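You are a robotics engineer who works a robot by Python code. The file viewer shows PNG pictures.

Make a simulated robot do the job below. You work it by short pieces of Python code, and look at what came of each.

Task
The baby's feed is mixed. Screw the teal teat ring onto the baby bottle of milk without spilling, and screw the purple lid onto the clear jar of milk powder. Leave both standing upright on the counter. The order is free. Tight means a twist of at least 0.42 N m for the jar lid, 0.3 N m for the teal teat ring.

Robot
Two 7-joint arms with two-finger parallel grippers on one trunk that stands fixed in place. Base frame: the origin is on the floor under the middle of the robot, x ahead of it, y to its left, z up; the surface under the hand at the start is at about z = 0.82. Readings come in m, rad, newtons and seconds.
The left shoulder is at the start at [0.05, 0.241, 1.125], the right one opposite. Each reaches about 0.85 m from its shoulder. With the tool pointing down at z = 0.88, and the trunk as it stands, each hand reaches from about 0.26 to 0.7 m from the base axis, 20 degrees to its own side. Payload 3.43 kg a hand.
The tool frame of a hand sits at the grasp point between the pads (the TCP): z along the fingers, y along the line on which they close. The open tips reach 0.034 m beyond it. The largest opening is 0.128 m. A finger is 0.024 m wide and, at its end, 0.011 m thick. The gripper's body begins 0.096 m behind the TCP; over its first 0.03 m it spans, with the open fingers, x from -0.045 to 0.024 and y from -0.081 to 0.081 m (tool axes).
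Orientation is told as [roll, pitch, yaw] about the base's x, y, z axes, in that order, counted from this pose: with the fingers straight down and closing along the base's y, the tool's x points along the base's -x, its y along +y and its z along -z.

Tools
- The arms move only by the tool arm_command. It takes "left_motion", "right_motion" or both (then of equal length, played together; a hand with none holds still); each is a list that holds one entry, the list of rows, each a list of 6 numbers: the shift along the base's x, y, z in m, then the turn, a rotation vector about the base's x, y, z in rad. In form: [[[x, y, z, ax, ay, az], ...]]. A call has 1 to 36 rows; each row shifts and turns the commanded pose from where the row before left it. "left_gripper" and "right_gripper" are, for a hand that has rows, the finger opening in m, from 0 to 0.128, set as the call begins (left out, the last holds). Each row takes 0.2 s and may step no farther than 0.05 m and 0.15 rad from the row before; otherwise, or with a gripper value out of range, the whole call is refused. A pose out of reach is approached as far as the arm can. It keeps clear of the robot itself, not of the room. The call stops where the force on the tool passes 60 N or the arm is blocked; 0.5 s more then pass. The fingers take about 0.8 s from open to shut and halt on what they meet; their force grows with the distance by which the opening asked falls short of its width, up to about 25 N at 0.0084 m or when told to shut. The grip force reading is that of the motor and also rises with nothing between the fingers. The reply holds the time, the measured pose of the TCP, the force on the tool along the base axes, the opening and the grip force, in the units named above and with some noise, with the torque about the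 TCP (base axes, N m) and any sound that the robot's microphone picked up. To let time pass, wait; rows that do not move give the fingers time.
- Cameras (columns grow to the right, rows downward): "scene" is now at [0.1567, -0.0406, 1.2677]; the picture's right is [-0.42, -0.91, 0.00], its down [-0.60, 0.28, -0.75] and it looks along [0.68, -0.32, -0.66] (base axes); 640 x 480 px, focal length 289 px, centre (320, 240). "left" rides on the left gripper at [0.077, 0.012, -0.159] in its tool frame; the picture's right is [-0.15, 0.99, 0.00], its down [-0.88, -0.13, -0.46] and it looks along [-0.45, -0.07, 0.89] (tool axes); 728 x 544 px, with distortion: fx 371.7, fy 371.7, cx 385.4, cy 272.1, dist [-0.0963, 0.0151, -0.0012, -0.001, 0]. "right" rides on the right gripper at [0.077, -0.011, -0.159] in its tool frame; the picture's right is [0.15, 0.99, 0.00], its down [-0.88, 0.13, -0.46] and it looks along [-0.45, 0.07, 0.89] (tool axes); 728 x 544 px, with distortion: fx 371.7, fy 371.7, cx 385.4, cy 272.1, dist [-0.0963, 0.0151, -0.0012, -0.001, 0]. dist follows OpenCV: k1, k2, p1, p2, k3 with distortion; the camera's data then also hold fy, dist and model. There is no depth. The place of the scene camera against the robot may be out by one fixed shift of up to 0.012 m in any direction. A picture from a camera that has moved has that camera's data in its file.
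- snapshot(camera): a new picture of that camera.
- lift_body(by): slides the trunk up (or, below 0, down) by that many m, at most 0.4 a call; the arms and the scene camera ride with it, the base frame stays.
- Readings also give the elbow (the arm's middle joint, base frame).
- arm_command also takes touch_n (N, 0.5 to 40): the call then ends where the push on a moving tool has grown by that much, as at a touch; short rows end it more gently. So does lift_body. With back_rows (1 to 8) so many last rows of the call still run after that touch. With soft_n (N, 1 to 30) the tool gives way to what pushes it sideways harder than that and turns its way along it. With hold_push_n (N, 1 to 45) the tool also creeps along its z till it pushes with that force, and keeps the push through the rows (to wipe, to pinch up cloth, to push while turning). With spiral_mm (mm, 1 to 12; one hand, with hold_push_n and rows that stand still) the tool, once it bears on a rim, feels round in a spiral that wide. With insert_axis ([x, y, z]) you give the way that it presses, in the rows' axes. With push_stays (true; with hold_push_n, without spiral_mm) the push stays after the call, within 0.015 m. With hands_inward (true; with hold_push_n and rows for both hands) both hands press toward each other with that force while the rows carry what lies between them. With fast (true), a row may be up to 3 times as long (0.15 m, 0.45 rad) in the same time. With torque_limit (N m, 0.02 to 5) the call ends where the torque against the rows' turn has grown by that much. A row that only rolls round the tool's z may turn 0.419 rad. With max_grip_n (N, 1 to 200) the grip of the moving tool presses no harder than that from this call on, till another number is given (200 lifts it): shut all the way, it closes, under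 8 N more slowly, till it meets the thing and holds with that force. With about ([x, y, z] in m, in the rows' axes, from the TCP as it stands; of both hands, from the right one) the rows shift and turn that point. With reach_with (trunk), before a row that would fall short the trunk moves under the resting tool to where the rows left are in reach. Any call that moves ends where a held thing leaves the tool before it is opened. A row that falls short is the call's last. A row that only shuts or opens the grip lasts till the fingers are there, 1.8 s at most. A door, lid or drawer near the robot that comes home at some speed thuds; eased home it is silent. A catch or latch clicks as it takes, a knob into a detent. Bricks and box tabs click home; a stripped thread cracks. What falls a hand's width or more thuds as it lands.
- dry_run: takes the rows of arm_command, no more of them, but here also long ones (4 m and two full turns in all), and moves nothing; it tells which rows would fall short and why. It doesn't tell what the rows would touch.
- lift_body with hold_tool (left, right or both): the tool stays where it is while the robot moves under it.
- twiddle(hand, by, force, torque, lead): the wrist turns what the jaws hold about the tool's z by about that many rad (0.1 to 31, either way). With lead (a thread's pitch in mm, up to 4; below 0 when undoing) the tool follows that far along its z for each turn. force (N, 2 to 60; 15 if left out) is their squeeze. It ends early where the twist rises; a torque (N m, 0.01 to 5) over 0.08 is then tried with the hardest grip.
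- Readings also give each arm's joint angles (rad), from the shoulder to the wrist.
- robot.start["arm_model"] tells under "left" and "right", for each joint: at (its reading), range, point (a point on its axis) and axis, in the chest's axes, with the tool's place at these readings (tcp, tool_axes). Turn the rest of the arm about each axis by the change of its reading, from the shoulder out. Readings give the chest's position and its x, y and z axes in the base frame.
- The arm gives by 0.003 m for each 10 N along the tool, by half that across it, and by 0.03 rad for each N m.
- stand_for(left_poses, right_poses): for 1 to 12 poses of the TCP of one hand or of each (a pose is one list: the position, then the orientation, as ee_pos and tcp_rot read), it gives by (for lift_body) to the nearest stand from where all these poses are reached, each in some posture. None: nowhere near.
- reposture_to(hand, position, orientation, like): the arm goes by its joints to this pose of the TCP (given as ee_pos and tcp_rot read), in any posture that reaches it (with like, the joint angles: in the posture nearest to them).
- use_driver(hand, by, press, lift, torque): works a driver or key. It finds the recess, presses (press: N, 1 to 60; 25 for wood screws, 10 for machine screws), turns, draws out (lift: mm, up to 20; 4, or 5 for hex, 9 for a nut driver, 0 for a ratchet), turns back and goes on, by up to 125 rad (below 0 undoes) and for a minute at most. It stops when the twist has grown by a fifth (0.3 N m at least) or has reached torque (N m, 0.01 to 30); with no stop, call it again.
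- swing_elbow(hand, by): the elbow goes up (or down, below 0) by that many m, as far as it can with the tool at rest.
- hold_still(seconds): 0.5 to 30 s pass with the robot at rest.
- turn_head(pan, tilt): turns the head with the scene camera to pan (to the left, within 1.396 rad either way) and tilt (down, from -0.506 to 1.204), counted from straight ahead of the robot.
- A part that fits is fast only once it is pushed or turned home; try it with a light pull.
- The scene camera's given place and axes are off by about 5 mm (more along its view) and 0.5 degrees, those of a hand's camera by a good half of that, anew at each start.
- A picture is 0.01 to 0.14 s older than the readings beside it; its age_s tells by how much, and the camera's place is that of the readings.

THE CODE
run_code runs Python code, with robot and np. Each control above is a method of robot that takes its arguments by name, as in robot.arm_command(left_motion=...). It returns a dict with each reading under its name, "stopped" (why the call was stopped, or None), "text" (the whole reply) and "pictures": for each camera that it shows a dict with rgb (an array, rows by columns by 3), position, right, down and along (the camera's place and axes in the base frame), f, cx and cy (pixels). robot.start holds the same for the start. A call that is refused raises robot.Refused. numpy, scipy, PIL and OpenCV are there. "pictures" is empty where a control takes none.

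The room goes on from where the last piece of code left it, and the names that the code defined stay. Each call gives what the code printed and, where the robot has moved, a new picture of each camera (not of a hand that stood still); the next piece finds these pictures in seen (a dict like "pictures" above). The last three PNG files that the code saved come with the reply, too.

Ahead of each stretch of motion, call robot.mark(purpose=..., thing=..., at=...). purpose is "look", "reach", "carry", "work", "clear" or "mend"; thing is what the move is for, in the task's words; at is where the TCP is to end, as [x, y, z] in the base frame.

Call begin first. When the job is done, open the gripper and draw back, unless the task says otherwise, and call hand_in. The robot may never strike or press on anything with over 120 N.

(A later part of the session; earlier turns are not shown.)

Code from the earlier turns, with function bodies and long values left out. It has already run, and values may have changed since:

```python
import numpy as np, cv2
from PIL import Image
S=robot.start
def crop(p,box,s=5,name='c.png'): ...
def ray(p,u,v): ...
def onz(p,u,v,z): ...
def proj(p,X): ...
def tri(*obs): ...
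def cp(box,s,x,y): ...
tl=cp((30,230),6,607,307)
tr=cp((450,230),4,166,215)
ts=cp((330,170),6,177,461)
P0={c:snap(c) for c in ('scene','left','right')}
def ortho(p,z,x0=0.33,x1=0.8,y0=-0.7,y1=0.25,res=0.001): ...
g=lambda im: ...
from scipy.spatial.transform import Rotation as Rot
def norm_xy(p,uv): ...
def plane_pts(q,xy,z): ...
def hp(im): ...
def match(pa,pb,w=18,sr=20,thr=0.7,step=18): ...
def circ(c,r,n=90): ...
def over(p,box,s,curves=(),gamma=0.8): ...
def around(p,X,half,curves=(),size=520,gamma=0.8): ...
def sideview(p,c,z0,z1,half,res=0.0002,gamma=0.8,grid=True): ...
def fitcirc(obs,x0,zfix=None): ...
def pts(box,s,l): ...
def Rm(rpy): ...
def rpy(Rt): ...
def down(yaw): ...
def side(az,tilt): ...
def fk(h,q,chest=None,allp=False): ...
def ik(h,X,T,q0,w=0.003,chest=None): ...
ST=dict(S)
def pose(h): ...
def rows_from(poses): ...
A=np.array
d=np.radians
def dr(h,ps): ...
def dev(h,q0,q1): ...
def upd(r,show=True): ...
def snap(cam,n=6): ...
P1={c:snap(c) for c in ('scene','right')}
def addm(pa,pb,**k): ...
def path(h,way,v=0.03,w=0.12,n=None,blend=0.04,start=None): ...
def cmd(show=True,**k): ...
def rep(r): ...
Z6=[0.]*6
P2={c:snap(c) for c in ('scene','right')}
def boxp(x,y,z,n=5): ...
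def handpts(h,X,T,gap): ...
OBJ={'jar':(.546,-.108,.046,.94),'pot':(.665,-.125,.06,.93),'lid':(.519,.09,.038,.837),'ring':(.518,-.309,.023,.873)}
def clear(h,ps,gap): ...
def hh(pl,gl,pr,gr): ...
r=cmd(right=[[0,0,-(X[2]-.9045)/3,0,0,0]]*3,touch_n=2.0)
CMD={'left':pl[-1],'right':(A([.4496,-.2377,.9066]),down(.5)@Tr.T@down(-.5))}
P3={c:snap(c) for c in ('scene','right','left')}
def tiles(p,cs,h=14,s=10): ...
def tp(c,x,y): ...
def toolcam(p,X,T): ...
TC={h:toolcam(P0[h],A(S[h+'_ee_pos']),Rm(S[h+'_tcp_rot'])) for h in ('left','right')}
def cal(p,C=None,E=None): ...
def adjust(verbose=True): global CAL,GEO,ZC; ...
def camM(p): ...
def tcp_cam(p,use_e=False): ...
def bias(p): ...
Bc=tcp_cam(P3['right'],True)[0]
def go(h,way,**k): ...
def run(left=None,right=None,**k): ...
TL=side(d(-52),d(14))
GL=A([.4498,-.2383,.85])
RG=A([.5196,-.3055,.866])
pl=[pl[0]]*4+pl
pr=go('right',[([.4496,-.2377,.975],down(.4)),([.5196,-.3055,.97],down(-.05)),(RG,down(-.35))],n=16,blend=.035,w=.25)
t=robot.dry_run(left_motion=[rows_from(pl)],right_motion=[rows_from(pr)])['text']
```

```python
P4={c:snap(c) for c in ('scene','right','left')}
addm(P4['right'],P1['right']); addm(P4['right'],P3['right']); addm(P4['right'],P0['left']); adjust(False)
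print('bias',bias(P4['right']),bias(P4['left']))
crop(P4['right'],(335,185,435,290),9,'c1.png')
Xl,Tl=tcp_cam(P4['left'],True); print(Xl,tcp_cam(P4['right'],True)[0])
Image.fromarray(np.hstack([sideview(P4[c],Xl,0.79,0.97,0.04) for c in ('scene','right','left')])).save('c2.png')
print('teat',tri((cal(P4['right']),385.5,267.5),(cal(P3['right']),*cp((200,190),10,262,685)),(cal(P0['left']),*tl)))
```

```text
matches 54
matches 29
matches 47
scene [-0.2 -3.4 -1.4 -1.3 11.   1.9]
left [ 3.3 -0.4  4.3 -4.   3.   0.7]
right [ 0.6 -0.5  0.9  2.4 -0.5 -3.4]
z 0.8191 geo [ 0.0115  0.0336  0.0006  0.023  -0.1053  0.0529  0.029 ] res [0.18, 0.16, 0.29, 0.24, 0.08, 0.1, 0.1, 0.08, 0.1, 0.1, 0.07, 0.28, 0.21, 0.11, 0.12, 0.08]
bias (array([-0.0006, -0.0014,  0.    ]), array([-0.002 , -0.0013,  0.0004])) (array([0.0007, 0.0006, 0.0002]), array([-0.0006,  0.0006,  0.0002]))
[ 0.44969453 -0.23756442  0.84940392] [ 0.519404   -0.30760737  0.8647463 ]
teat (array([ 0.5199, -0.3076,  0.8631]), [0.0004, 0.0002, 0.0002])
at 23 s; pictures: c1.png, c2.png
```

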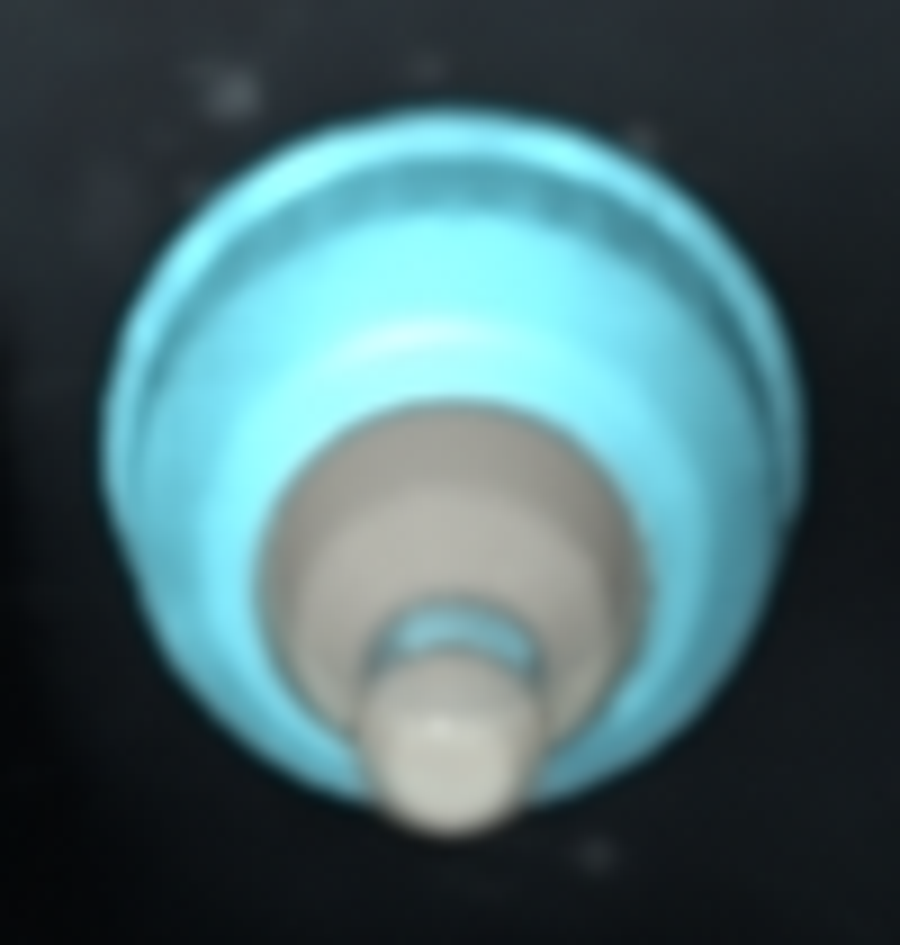

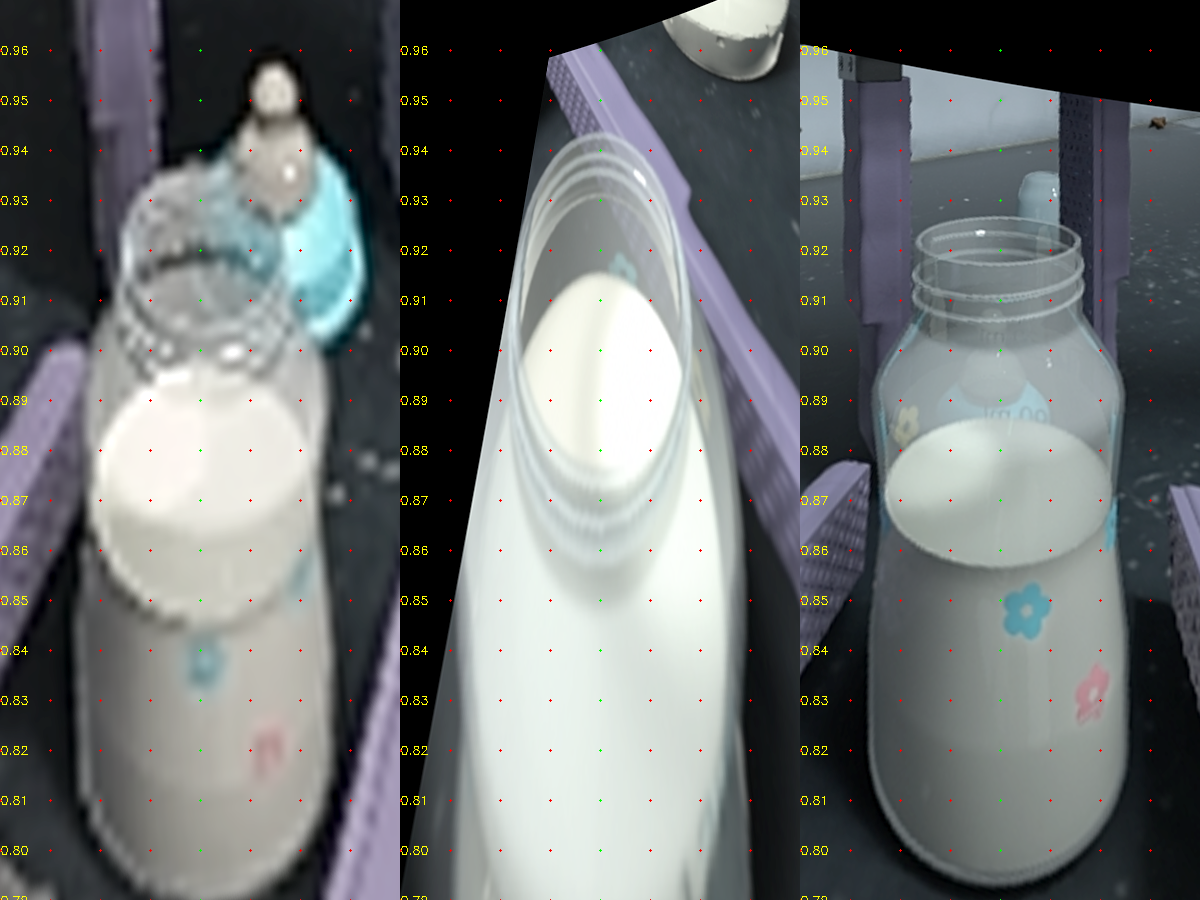

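```python
robot.mark(purpose='reach',thing='teal teat ring',at=[.5204,-.3062,.8577])
run(right=go('right',[(CMD['right'][0]+[.0004,0,-.007],CMD['right'][1])],n=2),show=False)
cmd(right=[Z6],left=[Z6],right_gripper=0.0,left_gripper=0.0,max_grip_n=25)
P5={c:snap(c) for c in ('scene','right','left')}
crop(P5['right'],(325,185,445,290),8,'c1.png')
Xl,Tl=tcp_cam(P5['left'],True); print(Xl,tcp_cam(P5['right'],True)[0])
Image.fromarray(np.hstack([sideview(P5[c],Xl,0.79,0.97,0.04) for c in ('scene','right','left')])).save('c2.png')
```

```text
clock: 24.8
left_ee_pos: [0.4486, -0.2381, 0.8492]
left_tcp_rot: [-0.008, 1.32, 2.219]
left_ft_force: [0.2, 0.4, 1.1]
left_mean force: [0.02, 0.14, -0.09]
left_wrist_torque: [0.04, -0.02, 0.01]
left_finger_gap: 0.0481
left_grip_force: 25.0
left_joint angles: [1.21, 0.007, -1.932, 1.614, -0.36, -0.796, -1.363]
right_ee_pos: [0.5206, -0.3061, 0.8576]
right_tcp_rot: [0.002, 0.0, -0.351]
right_ft_force: [0.3, -0.4, -0.1]
right_mean force: [-0.23, 0.1, 0.16]
right_wrist_torque: [0.04, 0.01, 0.0]
right_finger_gap: 0.0415
right_grip_force: 24.9
right_joint angles: [1.457, 0.866, -1.501, 1.489, -1.644, 1.548, -2.169]
left joints allow a turn about the tool's z of: [1.396, -2.967]
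right joints allow a turn about the tool's z of: [5.061, -0.698] 
--
[ 0.44924545 -0.23751762  0.84930424] [ 0.52067678 -0.30817936  0.85823894]
at 25 s; pictures: scene, right, left, c1.png, c2.png
```

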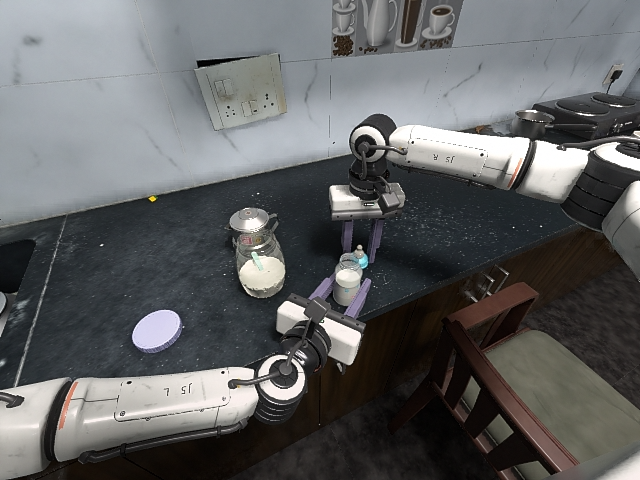

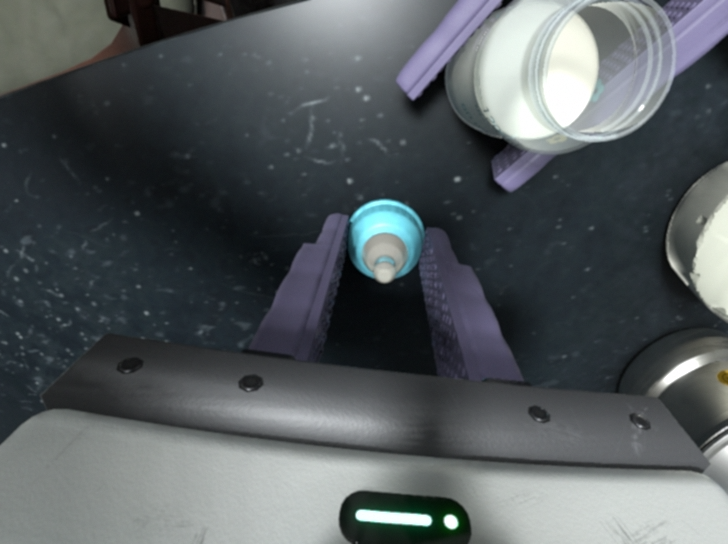

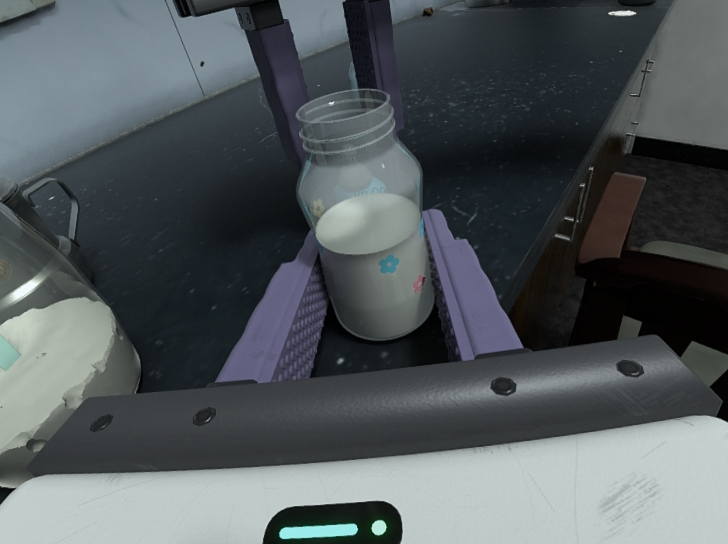

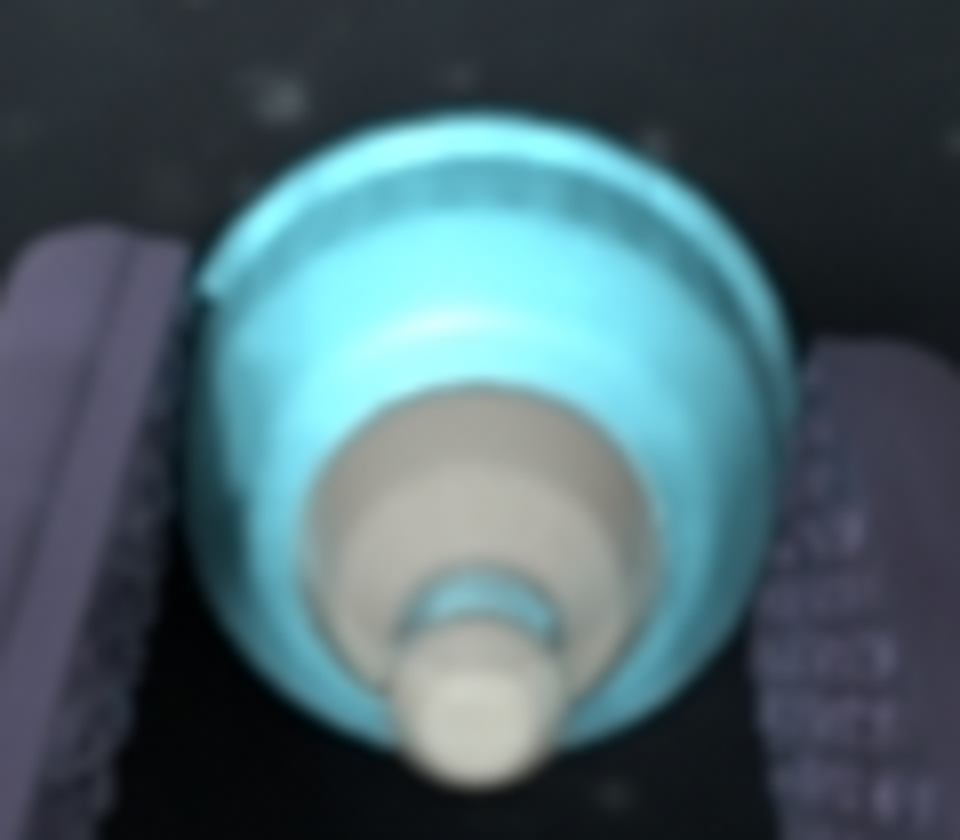

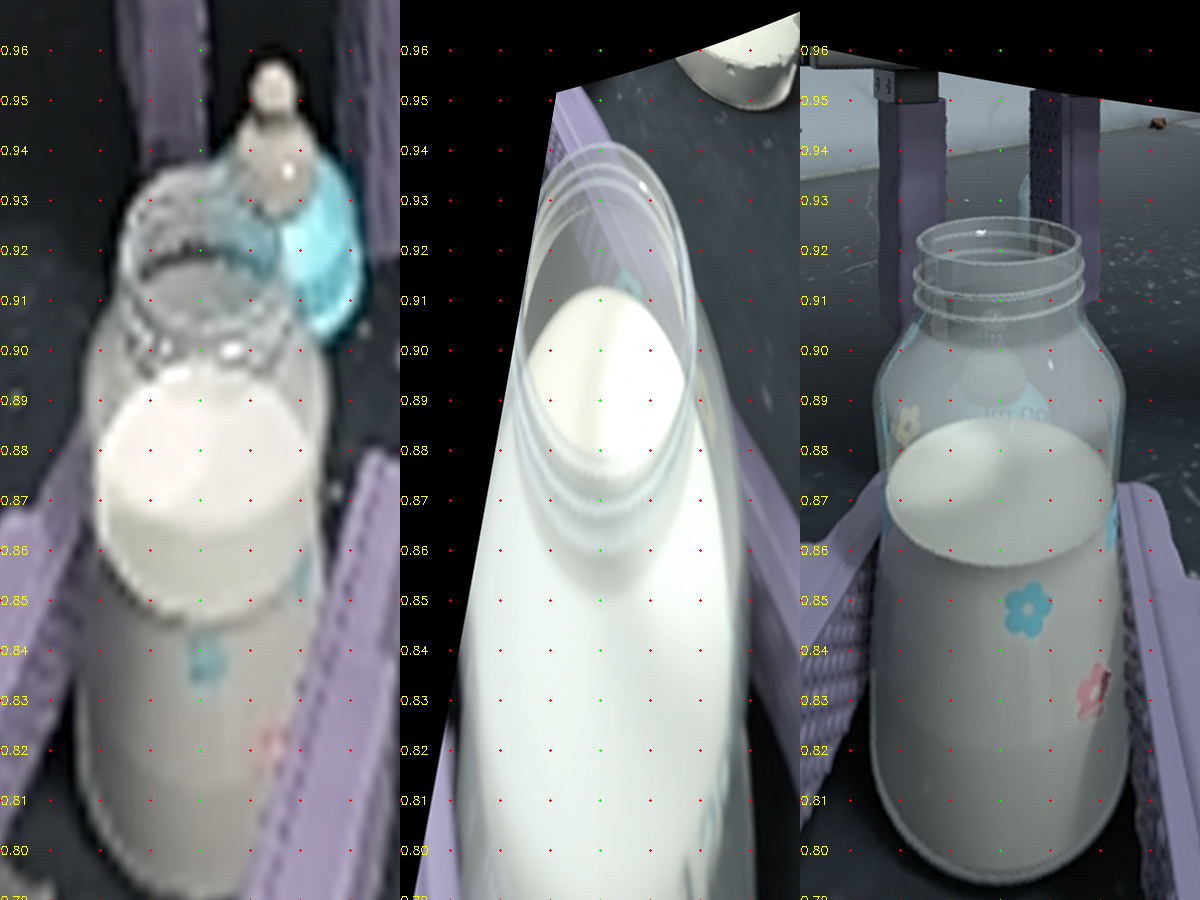

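```python
X0=CMD['right'][0]; print(X0)
tg=A([.4492,-.2362,.968])
pr=go('right',[([X0[0],X0[1],.99],down(.1)),([tg[0],tg[1],.992],down(.55)),(tg,down(.55))],n=14,w=.25)
robot.mark(purpose='carry',thing='teal teat ring',at=tg.tolist())
run(right=pr)
P6={c:snap(c) for c in ('scene','right','left')}
Xr6,Tr6=tcp_cam(P6['right'],True); print(Xr6,rpy(Tr6))
Image.fromarray(np.hstack([sideview(P6[c],Xl,0.86,0.99,0.035,res=.00015) for c in ('scene','right','left')])).save('c2.png')
```

```text
[ 0.52   -0.3055  0.859 ]
clock: 28.1
left_ee_pos: [0.4486, -0.2381, 0.8492]
left_tcp_rot: [-0.007, 1.32, 2.219]
left_ft_force: [-0.5, 0.3, 0.2]
left_wrist_torque: [0.02, -0.03, 0.02]
left_finger_gap: 0.0481
left_grip_force: 25.3
left_joint angles: [1.215, 0.009, -1.93, 1.618, -0.354, -0.798, -1.365]
right_ee_pos: [0.4481, -0.2359, 0.9668]
right_tcp_rot: [0.001, 0.001, 0.547]
right_ft_force: [0.2, -0.5, -0.3]
right_wrist_torque: [-0.01, -0.01, -0.01]
right_finger_gap: 0.0415
right_grip_force: 24.9
right_joint angles: [1.641, 0.869, -1.407, 1.815, -1.47, 1.773, -2.731]
right joints allow a turn about the tool's z of: [5.76, -0.175] 
--
[ 0.44920046 -0.23806555  0.96729052] [0.0019911  0.00172112 0.54877394]
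at 28 s; pictures: scene, right, c2.png
```

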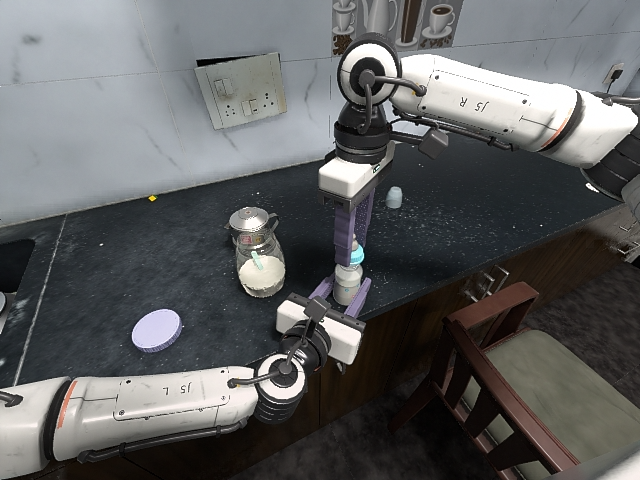

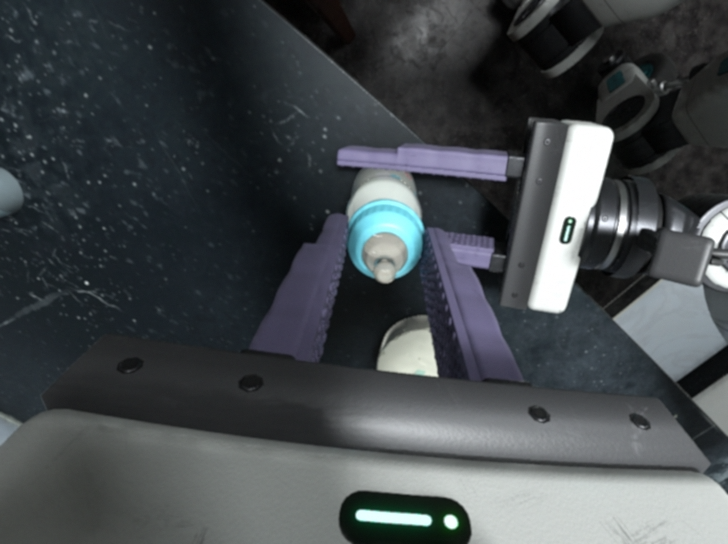

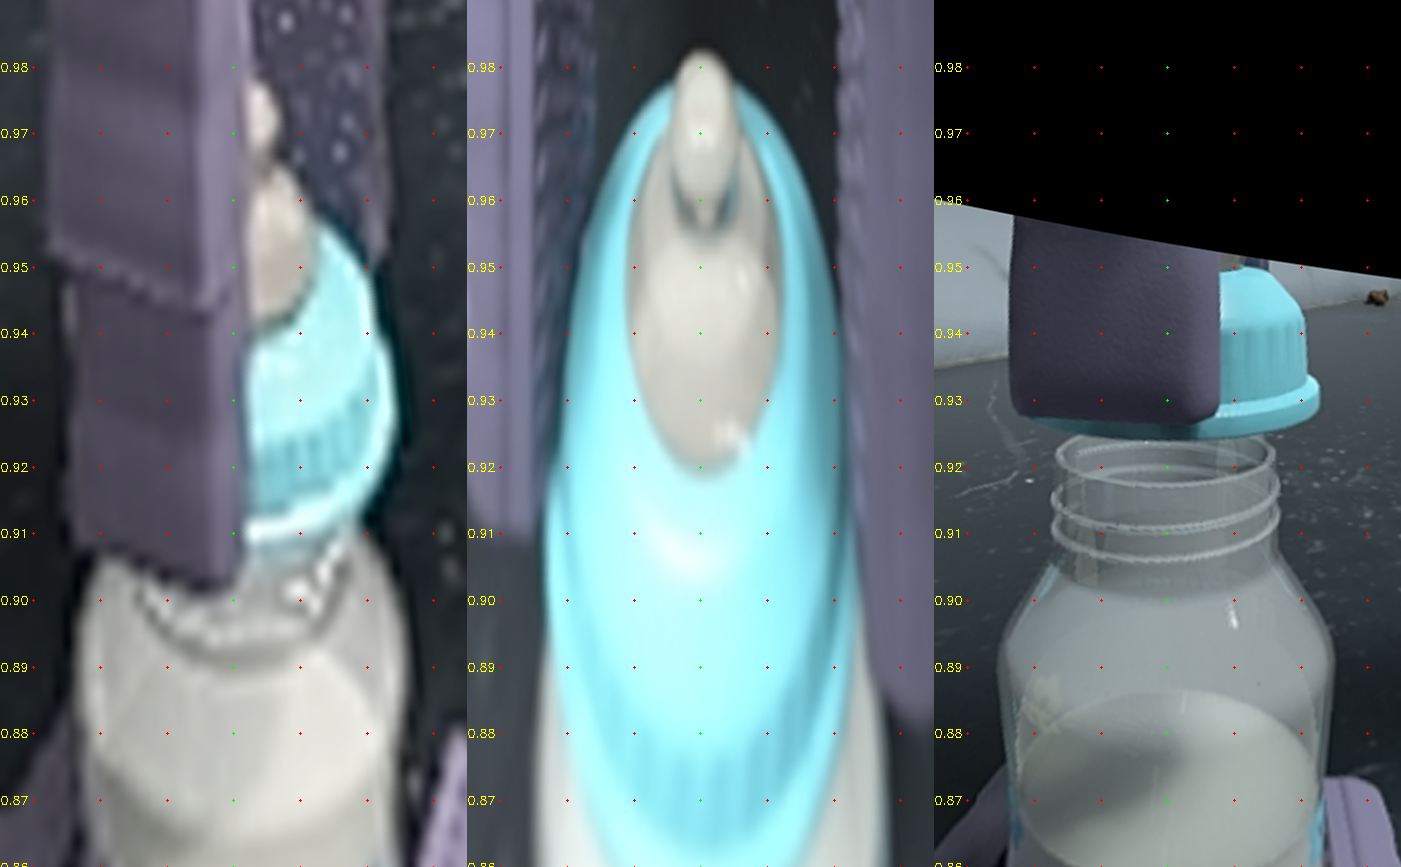

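```python
robot.mark(purpose='carry',thing='teal teat ring',at=[.449,-.2363,.952])
r=cmd(right=[[.0009,-.0004,-.005,0,0,0]]+[[0,0,-.003,0,0,0]]*2+[[0,0,-.002,0,0,0]]*7,touch_n=3.0)
def look(c,z0=.86,z1=.99,half=.035,res=.00015,name='c2.png'):
    Pk={k:snap(k,4) for k in ('scene','right','left')}
    Image.fromarray(np.hstack([sideview(Pk[k],c,z0,z1,half,res=res) for k in Pk])).save(name); return Pk
P7=look(Xl)
```

```text
clock: 30.1
left_ee_pos: [0.4487, -0.2381, 0.8492]
left_tcp_rot: [-0.008, 1.32, 2.219]
left_ft_force: [-0.2, -0.1, -0.4]
left_wrist_torque: [0.02, -0.03, 0.0]
left_finger_gap: 0.0481
left_grip_force: 25.4
left_joint angles: [1.215, 0.009, -1.932, 1.618, -0.354, -0.798, -1.365]
right_ee_pos: [0.4494, -0.2372, 0.9518]
right_tcp_rot: [0.001, 0.001, 0.547]
right_ft_force: [-0.7, -1.1, 1.1]
right_wrist_torque: [0.01, -0.01, -0.01]
right_finger_gap: 0.0415
right_grip_force: 25.4
right_joint angles: [1.611, 0.876, -1.417, 1.822, -1.497, 1.744, -2.733]
right joints allow a turn about the tool's z of: [5.76, -0.175]
stopped in row 7 (right hand): the force on the tool changed by as much as was asked; the commanded pose now lies on the row's line, as far along as the tool got 
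--
at 30 s; pictures: scene, right, c2.png
```

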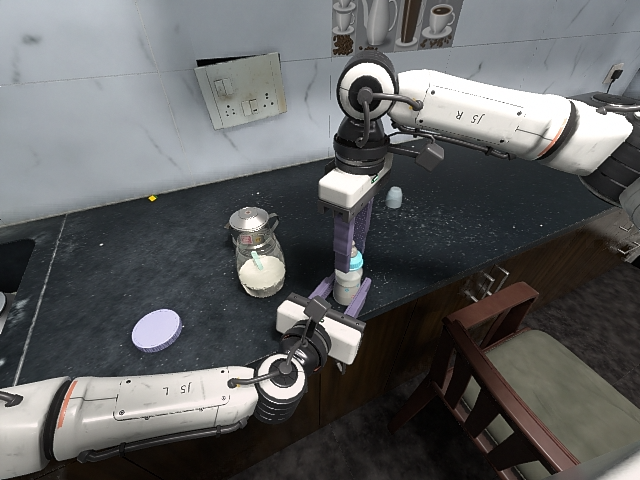

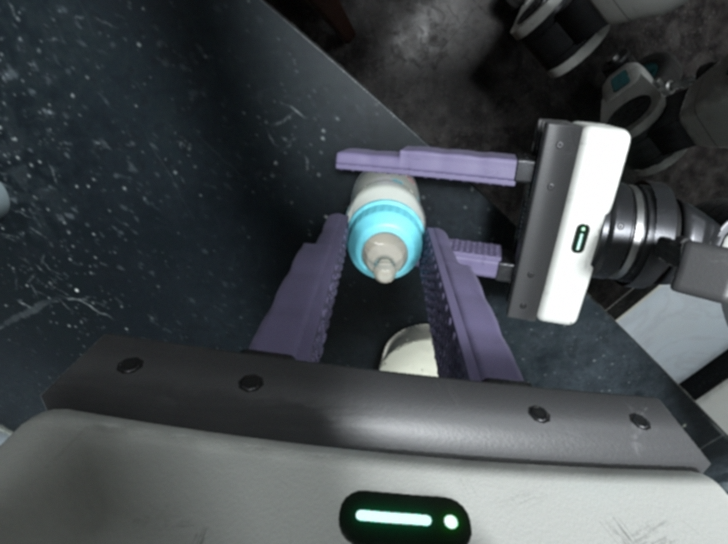

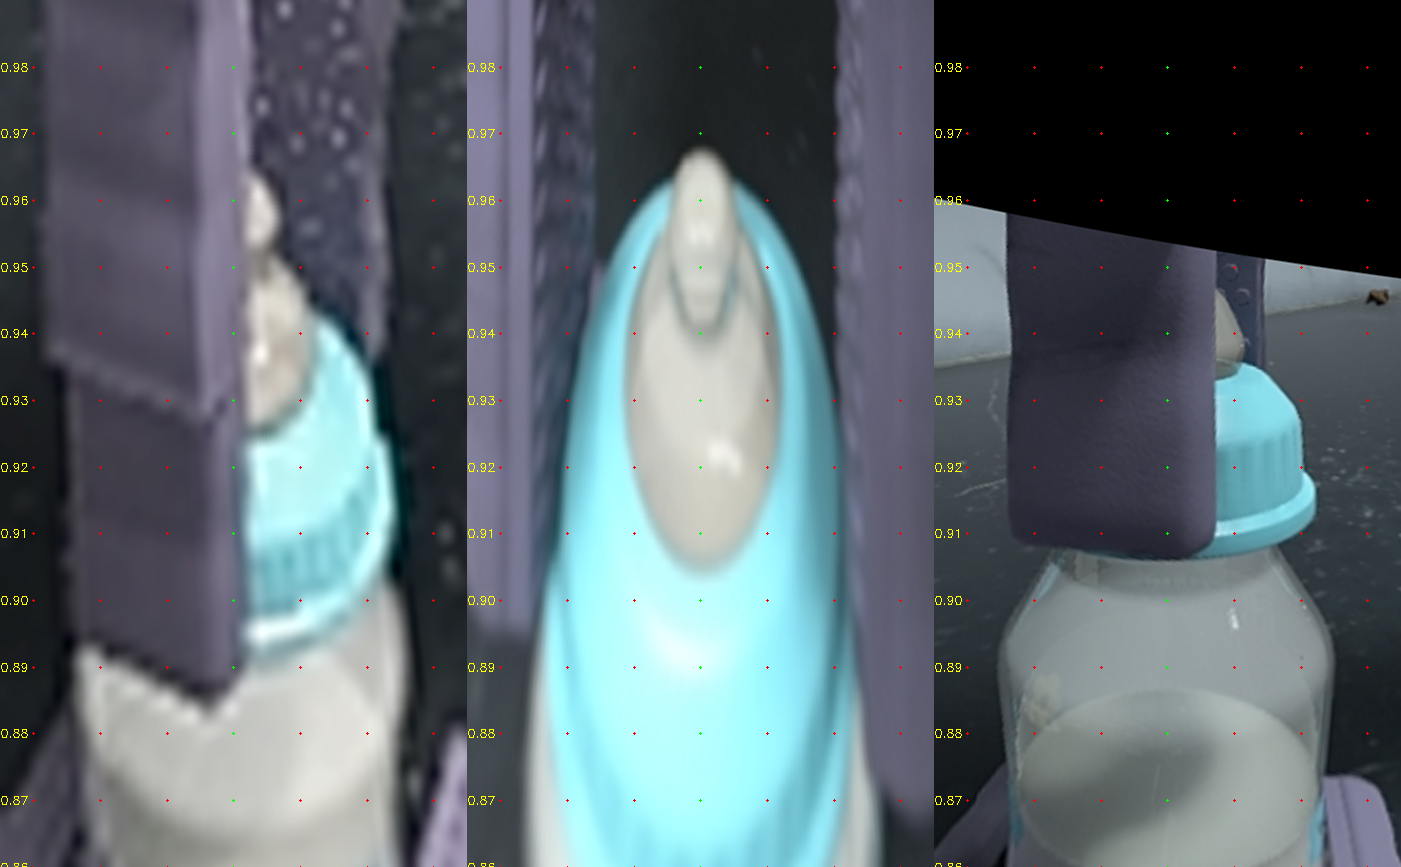

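```python
robot.mark(purpose='work',thing='teal teat ring',at=[.4494,-.2372,.949])
r=cmd(right=[[0,0,0,0,0,-.12]]+[[0,0,0,0,0,-.24]]*14,hold_push_n=4,torque_limit=0.2)
P8=look(Xl,.83,.97)
```

```text
clock: 33.6
left_ee_pos: [0.4491, -0.2379, 0.8493]
left_tcp_rot: [0.005, 1.318, 2.236]
left_ft_force: [2.3, 0.5, 0.2]
left_wrist_torque: [-0.1, 0.08, -0.02]
left_finger_gap: 0.0481
left_grip_force: 24.8
left_joint angles: [1.215, 0.009, -1.93, 1.618, -0.353, -0.792, -1.363]
right_ee_pos: [0.4493, -0.2367, 0.9501]
right_tcp_rot: [-0.001, -0.005, -2.934]
right_ft_force: [-2.3, -1.0, 3.5]
right_wrist_torque: [-0.07, 0.11, 0.07]
right_finger_gap: 0.0415
right_grip_force: 25.0
right_joint angles: [1.592, 0.873, -1.4, 1.819, -1.504, 1.754, 0.747]
right joints allow a turn about the tool's z of: [2.269, -3.665] 
--
at 34 s; pictures: scene, right, c2.png
```

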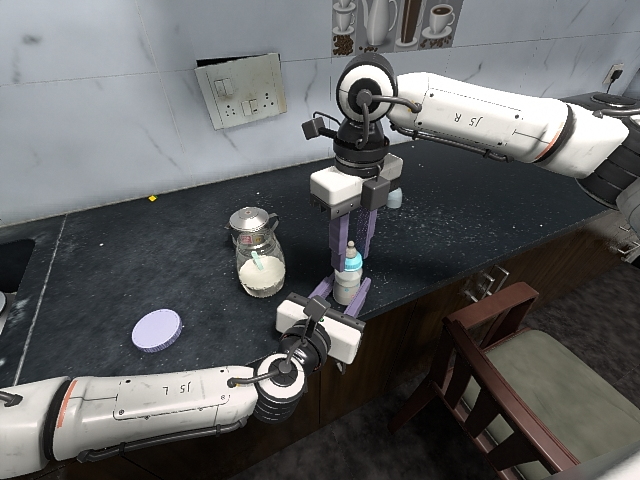

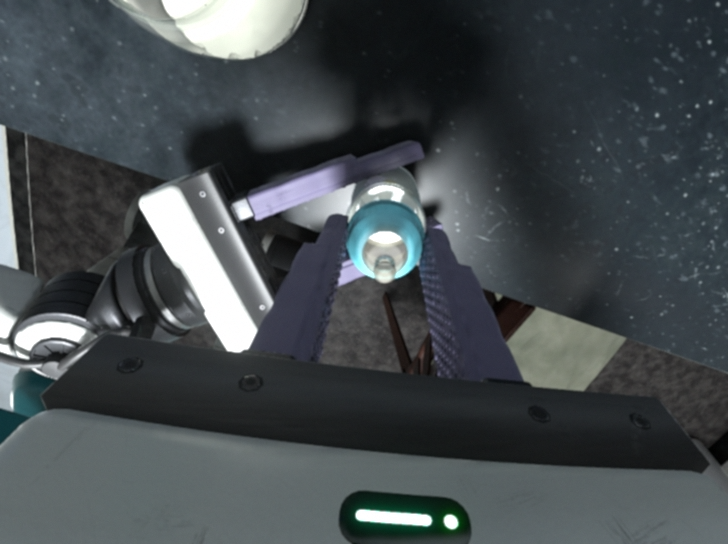

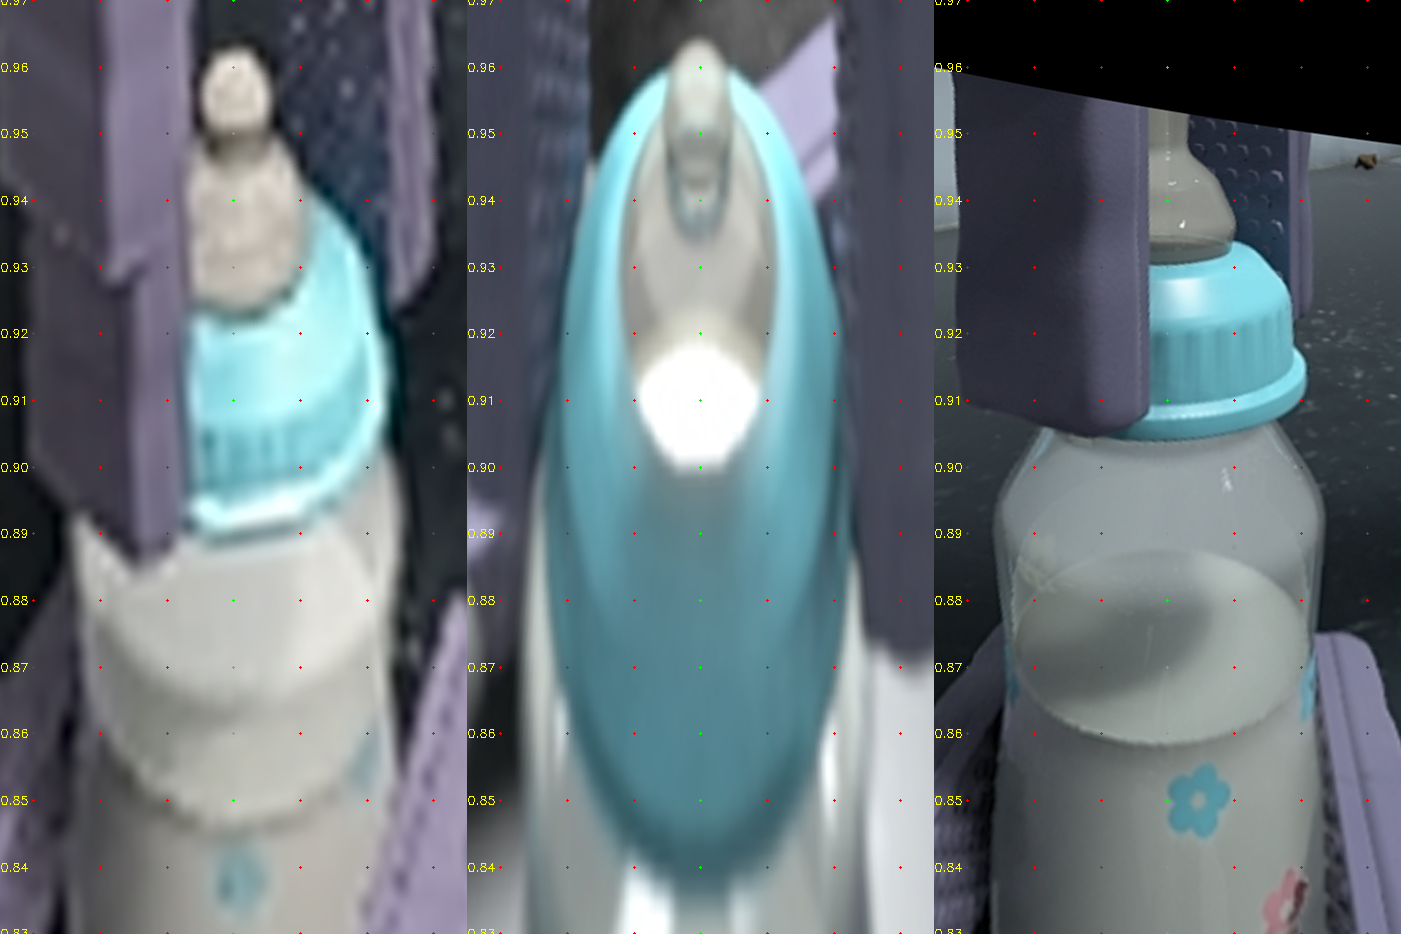

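```python
r=cmd(right=[[0,0,0,0,0,-.1]]*21,hold_push_n=4,torque_limit=0.33)
P9=look(Xl,.83,.97)
```

```text
clock: 38.2
left_ee_pos: [0.449, -0.2381, 0.8492]
left_tcp_rot: [-0.009, 1.32, 2.22]
left_ft_force: [3.2, 0.2, 0.2]
left_wrist_torque: [-0.05, -0.01, -0.03]
left_finger_gap: 0.0481
left_grip_force: 24.7
left_joint angles: [1.213, 0.009, -1.93, 1.616, -0.358, -0.794, -1.363]
right_ee_pos: [0.4502, -0.2368, 0.9485]
right_tcp_rot: [0.002, 0.001, 1.251]
right_ft_force: [-1.0, 0.0, 4.7]
right_wrist_torque: [-0.01, 0.06, 0.06]
right_finger_gap: 0.0415
right_grip_force: 24.6
right_joint angles: [1.58, 0.874, -1.389, 1.824, -1.515, 1.754, 2.847]
right joints allow a turn about the tool's z of: [0.175, -5.76] 
--
at 38 s; pictures: scene, right, c2.png
```

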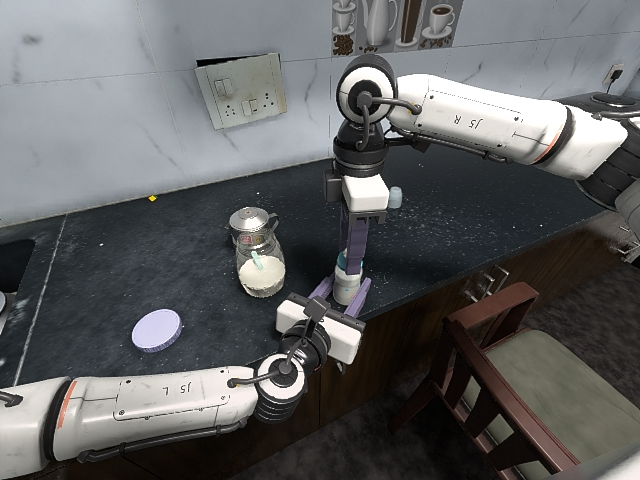

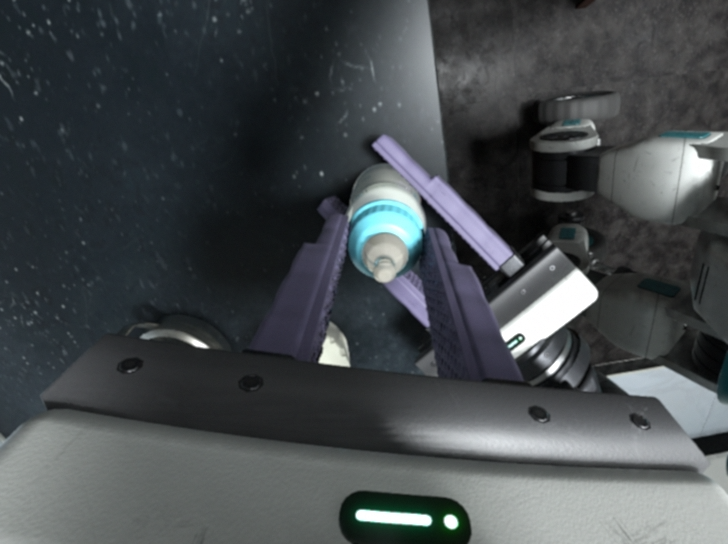

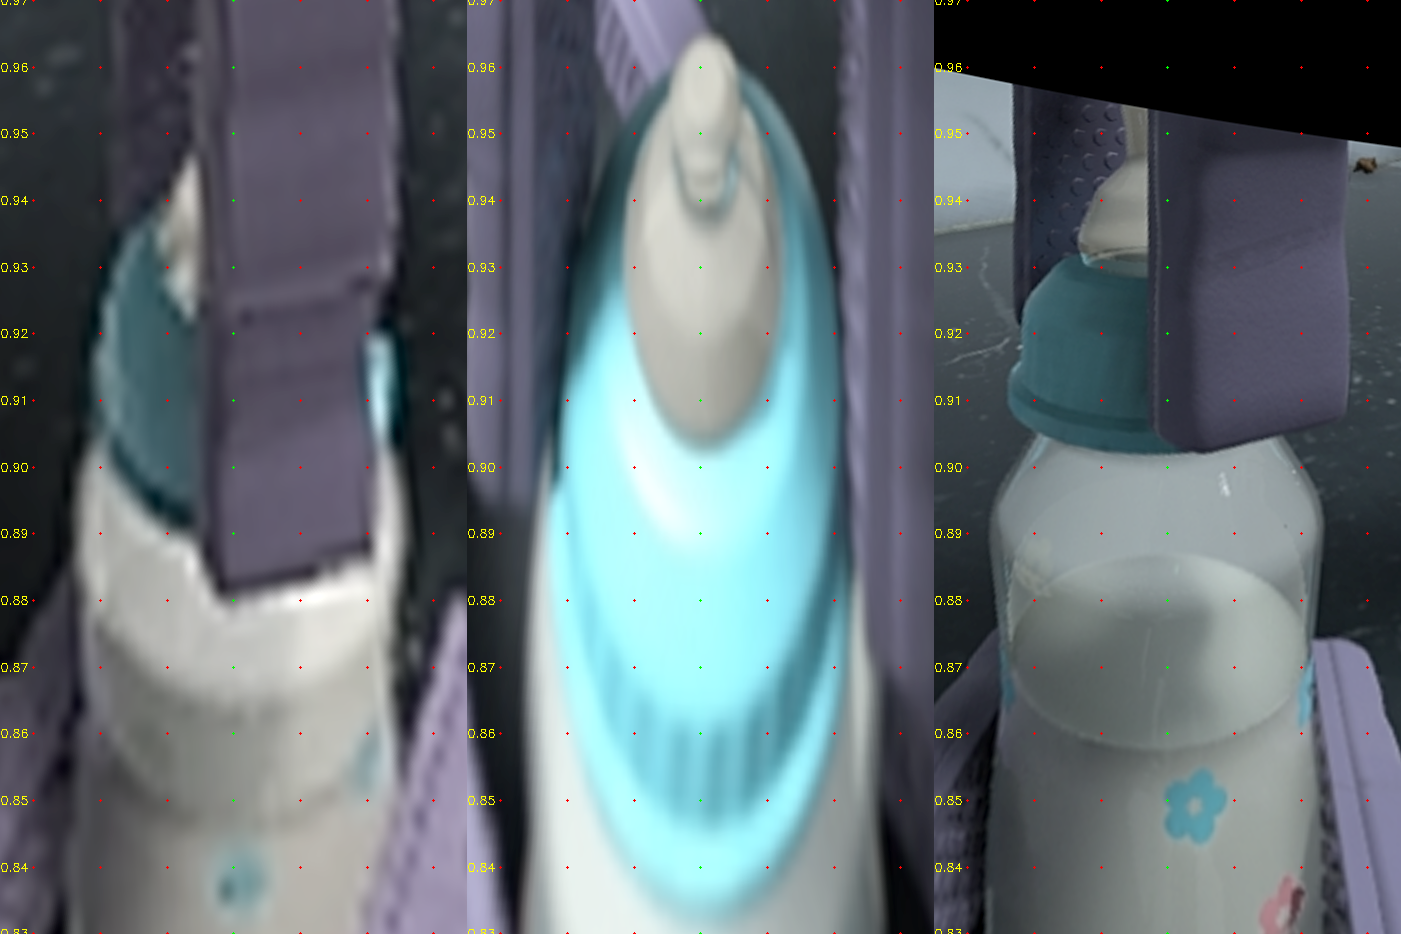

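```python
cmd(right=[Z6],right_gripper=0.056,show=False)
cmd(right=[[0,0,0,0,0,.2]]+[[0,0,0,0,0,.4]]*12+[[0,0,0,0,0,.2]],show=False)
cmd(right=[Z6],right_gripper=0.0)
r=cmd(right=[[0,0,0,0,0,-.1]]*34,hold_push_n=4,torque_limit=0.36)
P10=look(Xl,.83,.97)
```

```text
clock: 44.1
left_ee_pos: [0.449, -0.2361, 0.848]
left_tcp_rot: [-0.009, 1.32, 2.221]
left_ft_force: [-0.3, 0.6, 0.3]
left_mean force: [0.15, 0.22, -0.11]
left_wrist_torque: [0.0, 0.0, -0.02]
left_finger_gap: 0.0481
left_grip_force: 24.8
left_joint angles: [1.215, 0.009, -1.93, 1.618, -0.354, -0.798, -1.365]
right_ee_pos: [0.4494, -0.2364, 0.9472]
right_tcp_rot: [0.002, -0.002, 0.172]
right_ft_force: [-0.2, 0.3, -0.1]
right_mean force: [-0.03, -0.24, 0.17]
right_wrist_torque: [-0.01, 0.0, -0.03]
right_finger_gap: 0.0415
right_grip_force: 25.0
right_joint angles: [1.525, 0.871, -1.323, 1.831, -1.545, 1.782, -2.354]
right joints allow a turn about the tool's z of: [5.236, -0.524] 
--
clock: 49.1
left_ee_pos: [0.4489, -0.2361, 0.8481]
left_tcp_rot: [-0.01, 1.321, 2.22]
left_ft_force: [0.7, 0.6, -0.4]
left_wrist_torque: [0.0, -0.05, 0.31]
left_finger_gap: 0.0478
left_grip_force: 24.9
left_joint angles: [1.216, 0.009, -1.932, 1.62, -0.353, -0.794, -1.367]
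right_ee_pos: [0.4497, -0.2376, 0.9458]
right_tcp_rot: [0.0, -0.004, -1.906]
right_ft_force: [-0.4, 0.6, -0.2]
right_wrist_torque: [0.03, 0.04, -0.31]
right_finger_gap: 0.0415
right_grip_force: 25.2
right_joint angles: [1.503, 0.866, -1.297, 1.831, -1.557, 1.799, -0.276]
right joints allow a turn about the tool's z of: [3.142, -2.618]
stopped in row 22 (right hand): the torque grew by the amount asked; the commanded pose is now the measured one 
--
at 49 s; pictures: scene, right, c2.png
```

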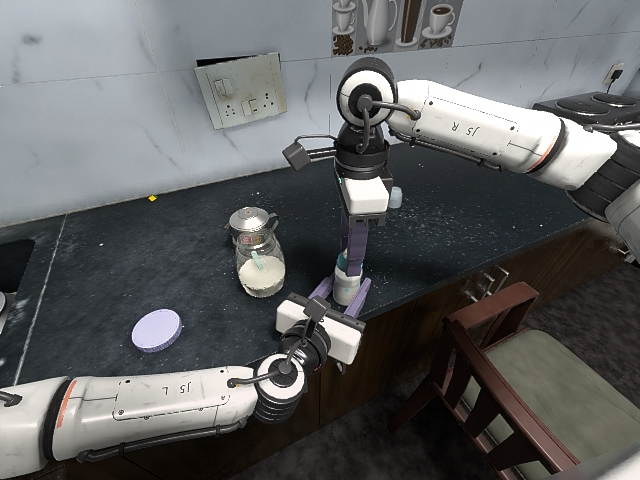

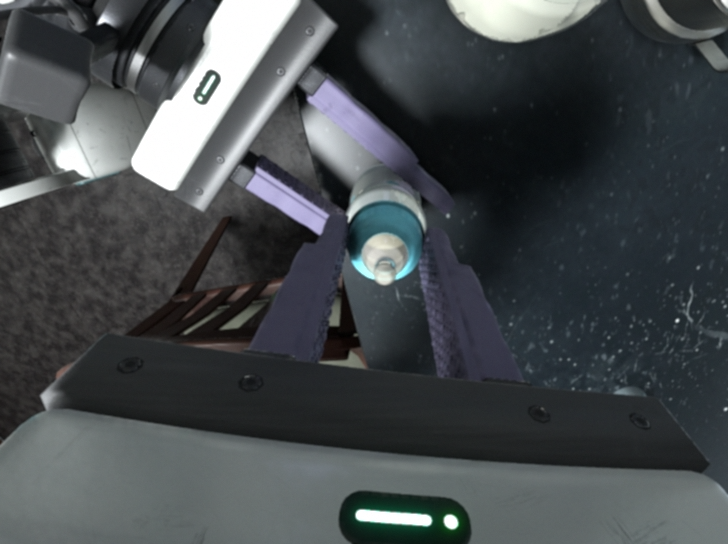

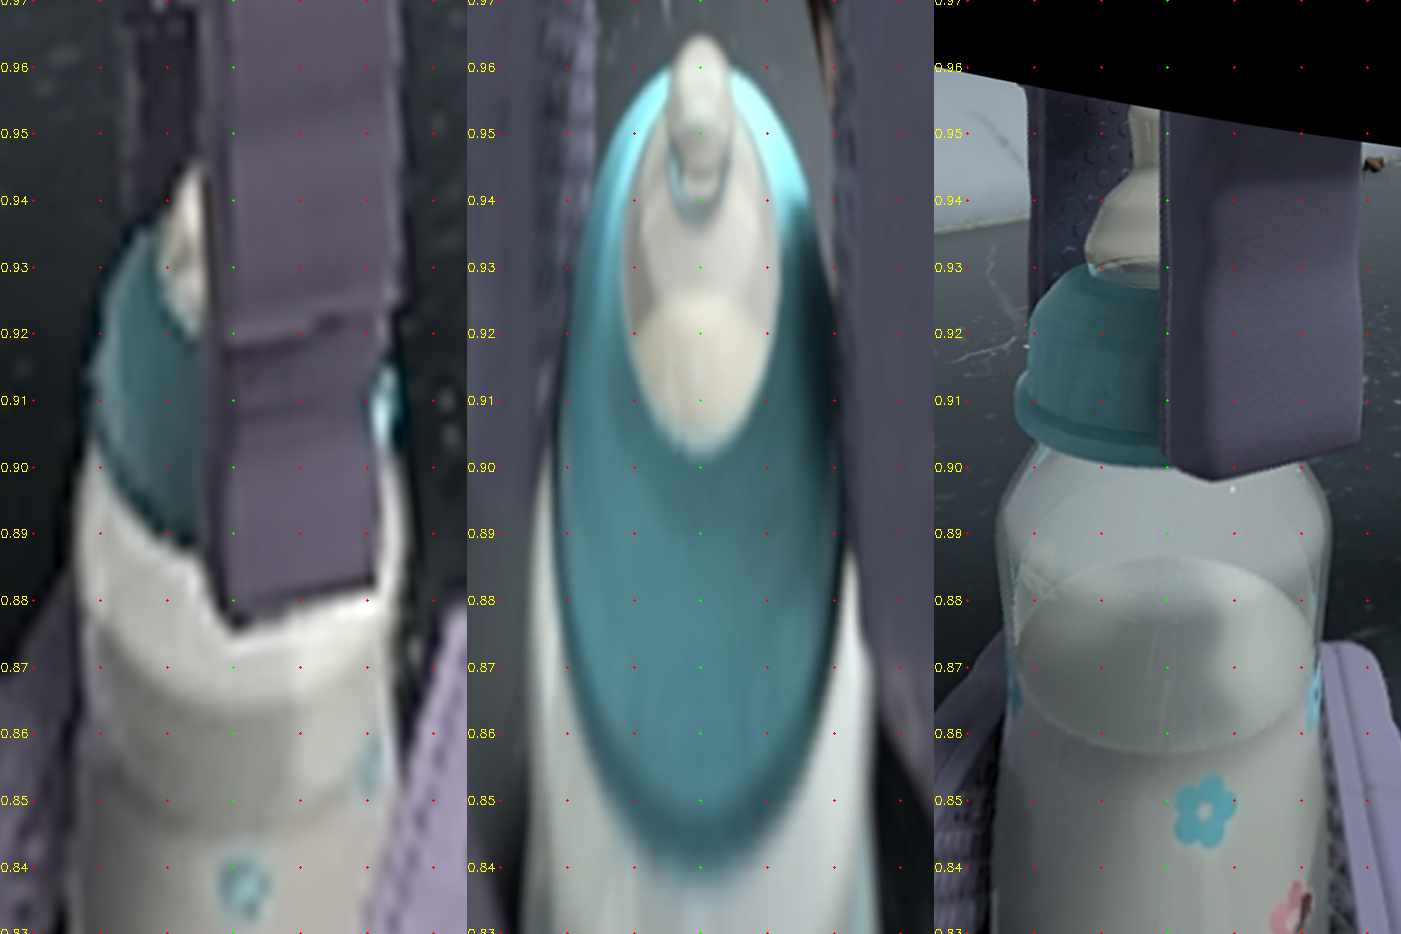

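```python
def snug(target,step=.04,nmax=6):
    for i in range(nmax):
        r=cmd(right=[[0,0,0,0,0,-step]],show=False)
        tr_,tl_=r['right_wrist_torque'],r['left_wrist_torque']
        print(r['clock'],r['right_tcp_rot'],tr_,tl_,r['right_ft_force'],r['stopped'],[l for l in r['text'].split('\n') if 'sound' in l or 'heard' in l])
        t=(tr_[2]-tl_[2])/2
        if t>=target or r['stopped']: break
        step=float(np.clip((target+.04-t)*0.12,.015,.06))
snug(0.42,.06,5)
P11=look(Xl,.83,.97)
```

```text
49.6 [-0.002, -0.005, -1.945] [-0.02, 0.0, 0.45] [-0.03, 0.06, -0.45] [0.0, 0.8, 0.2] None []
at 50 s; pictures: scene, c2.png
```

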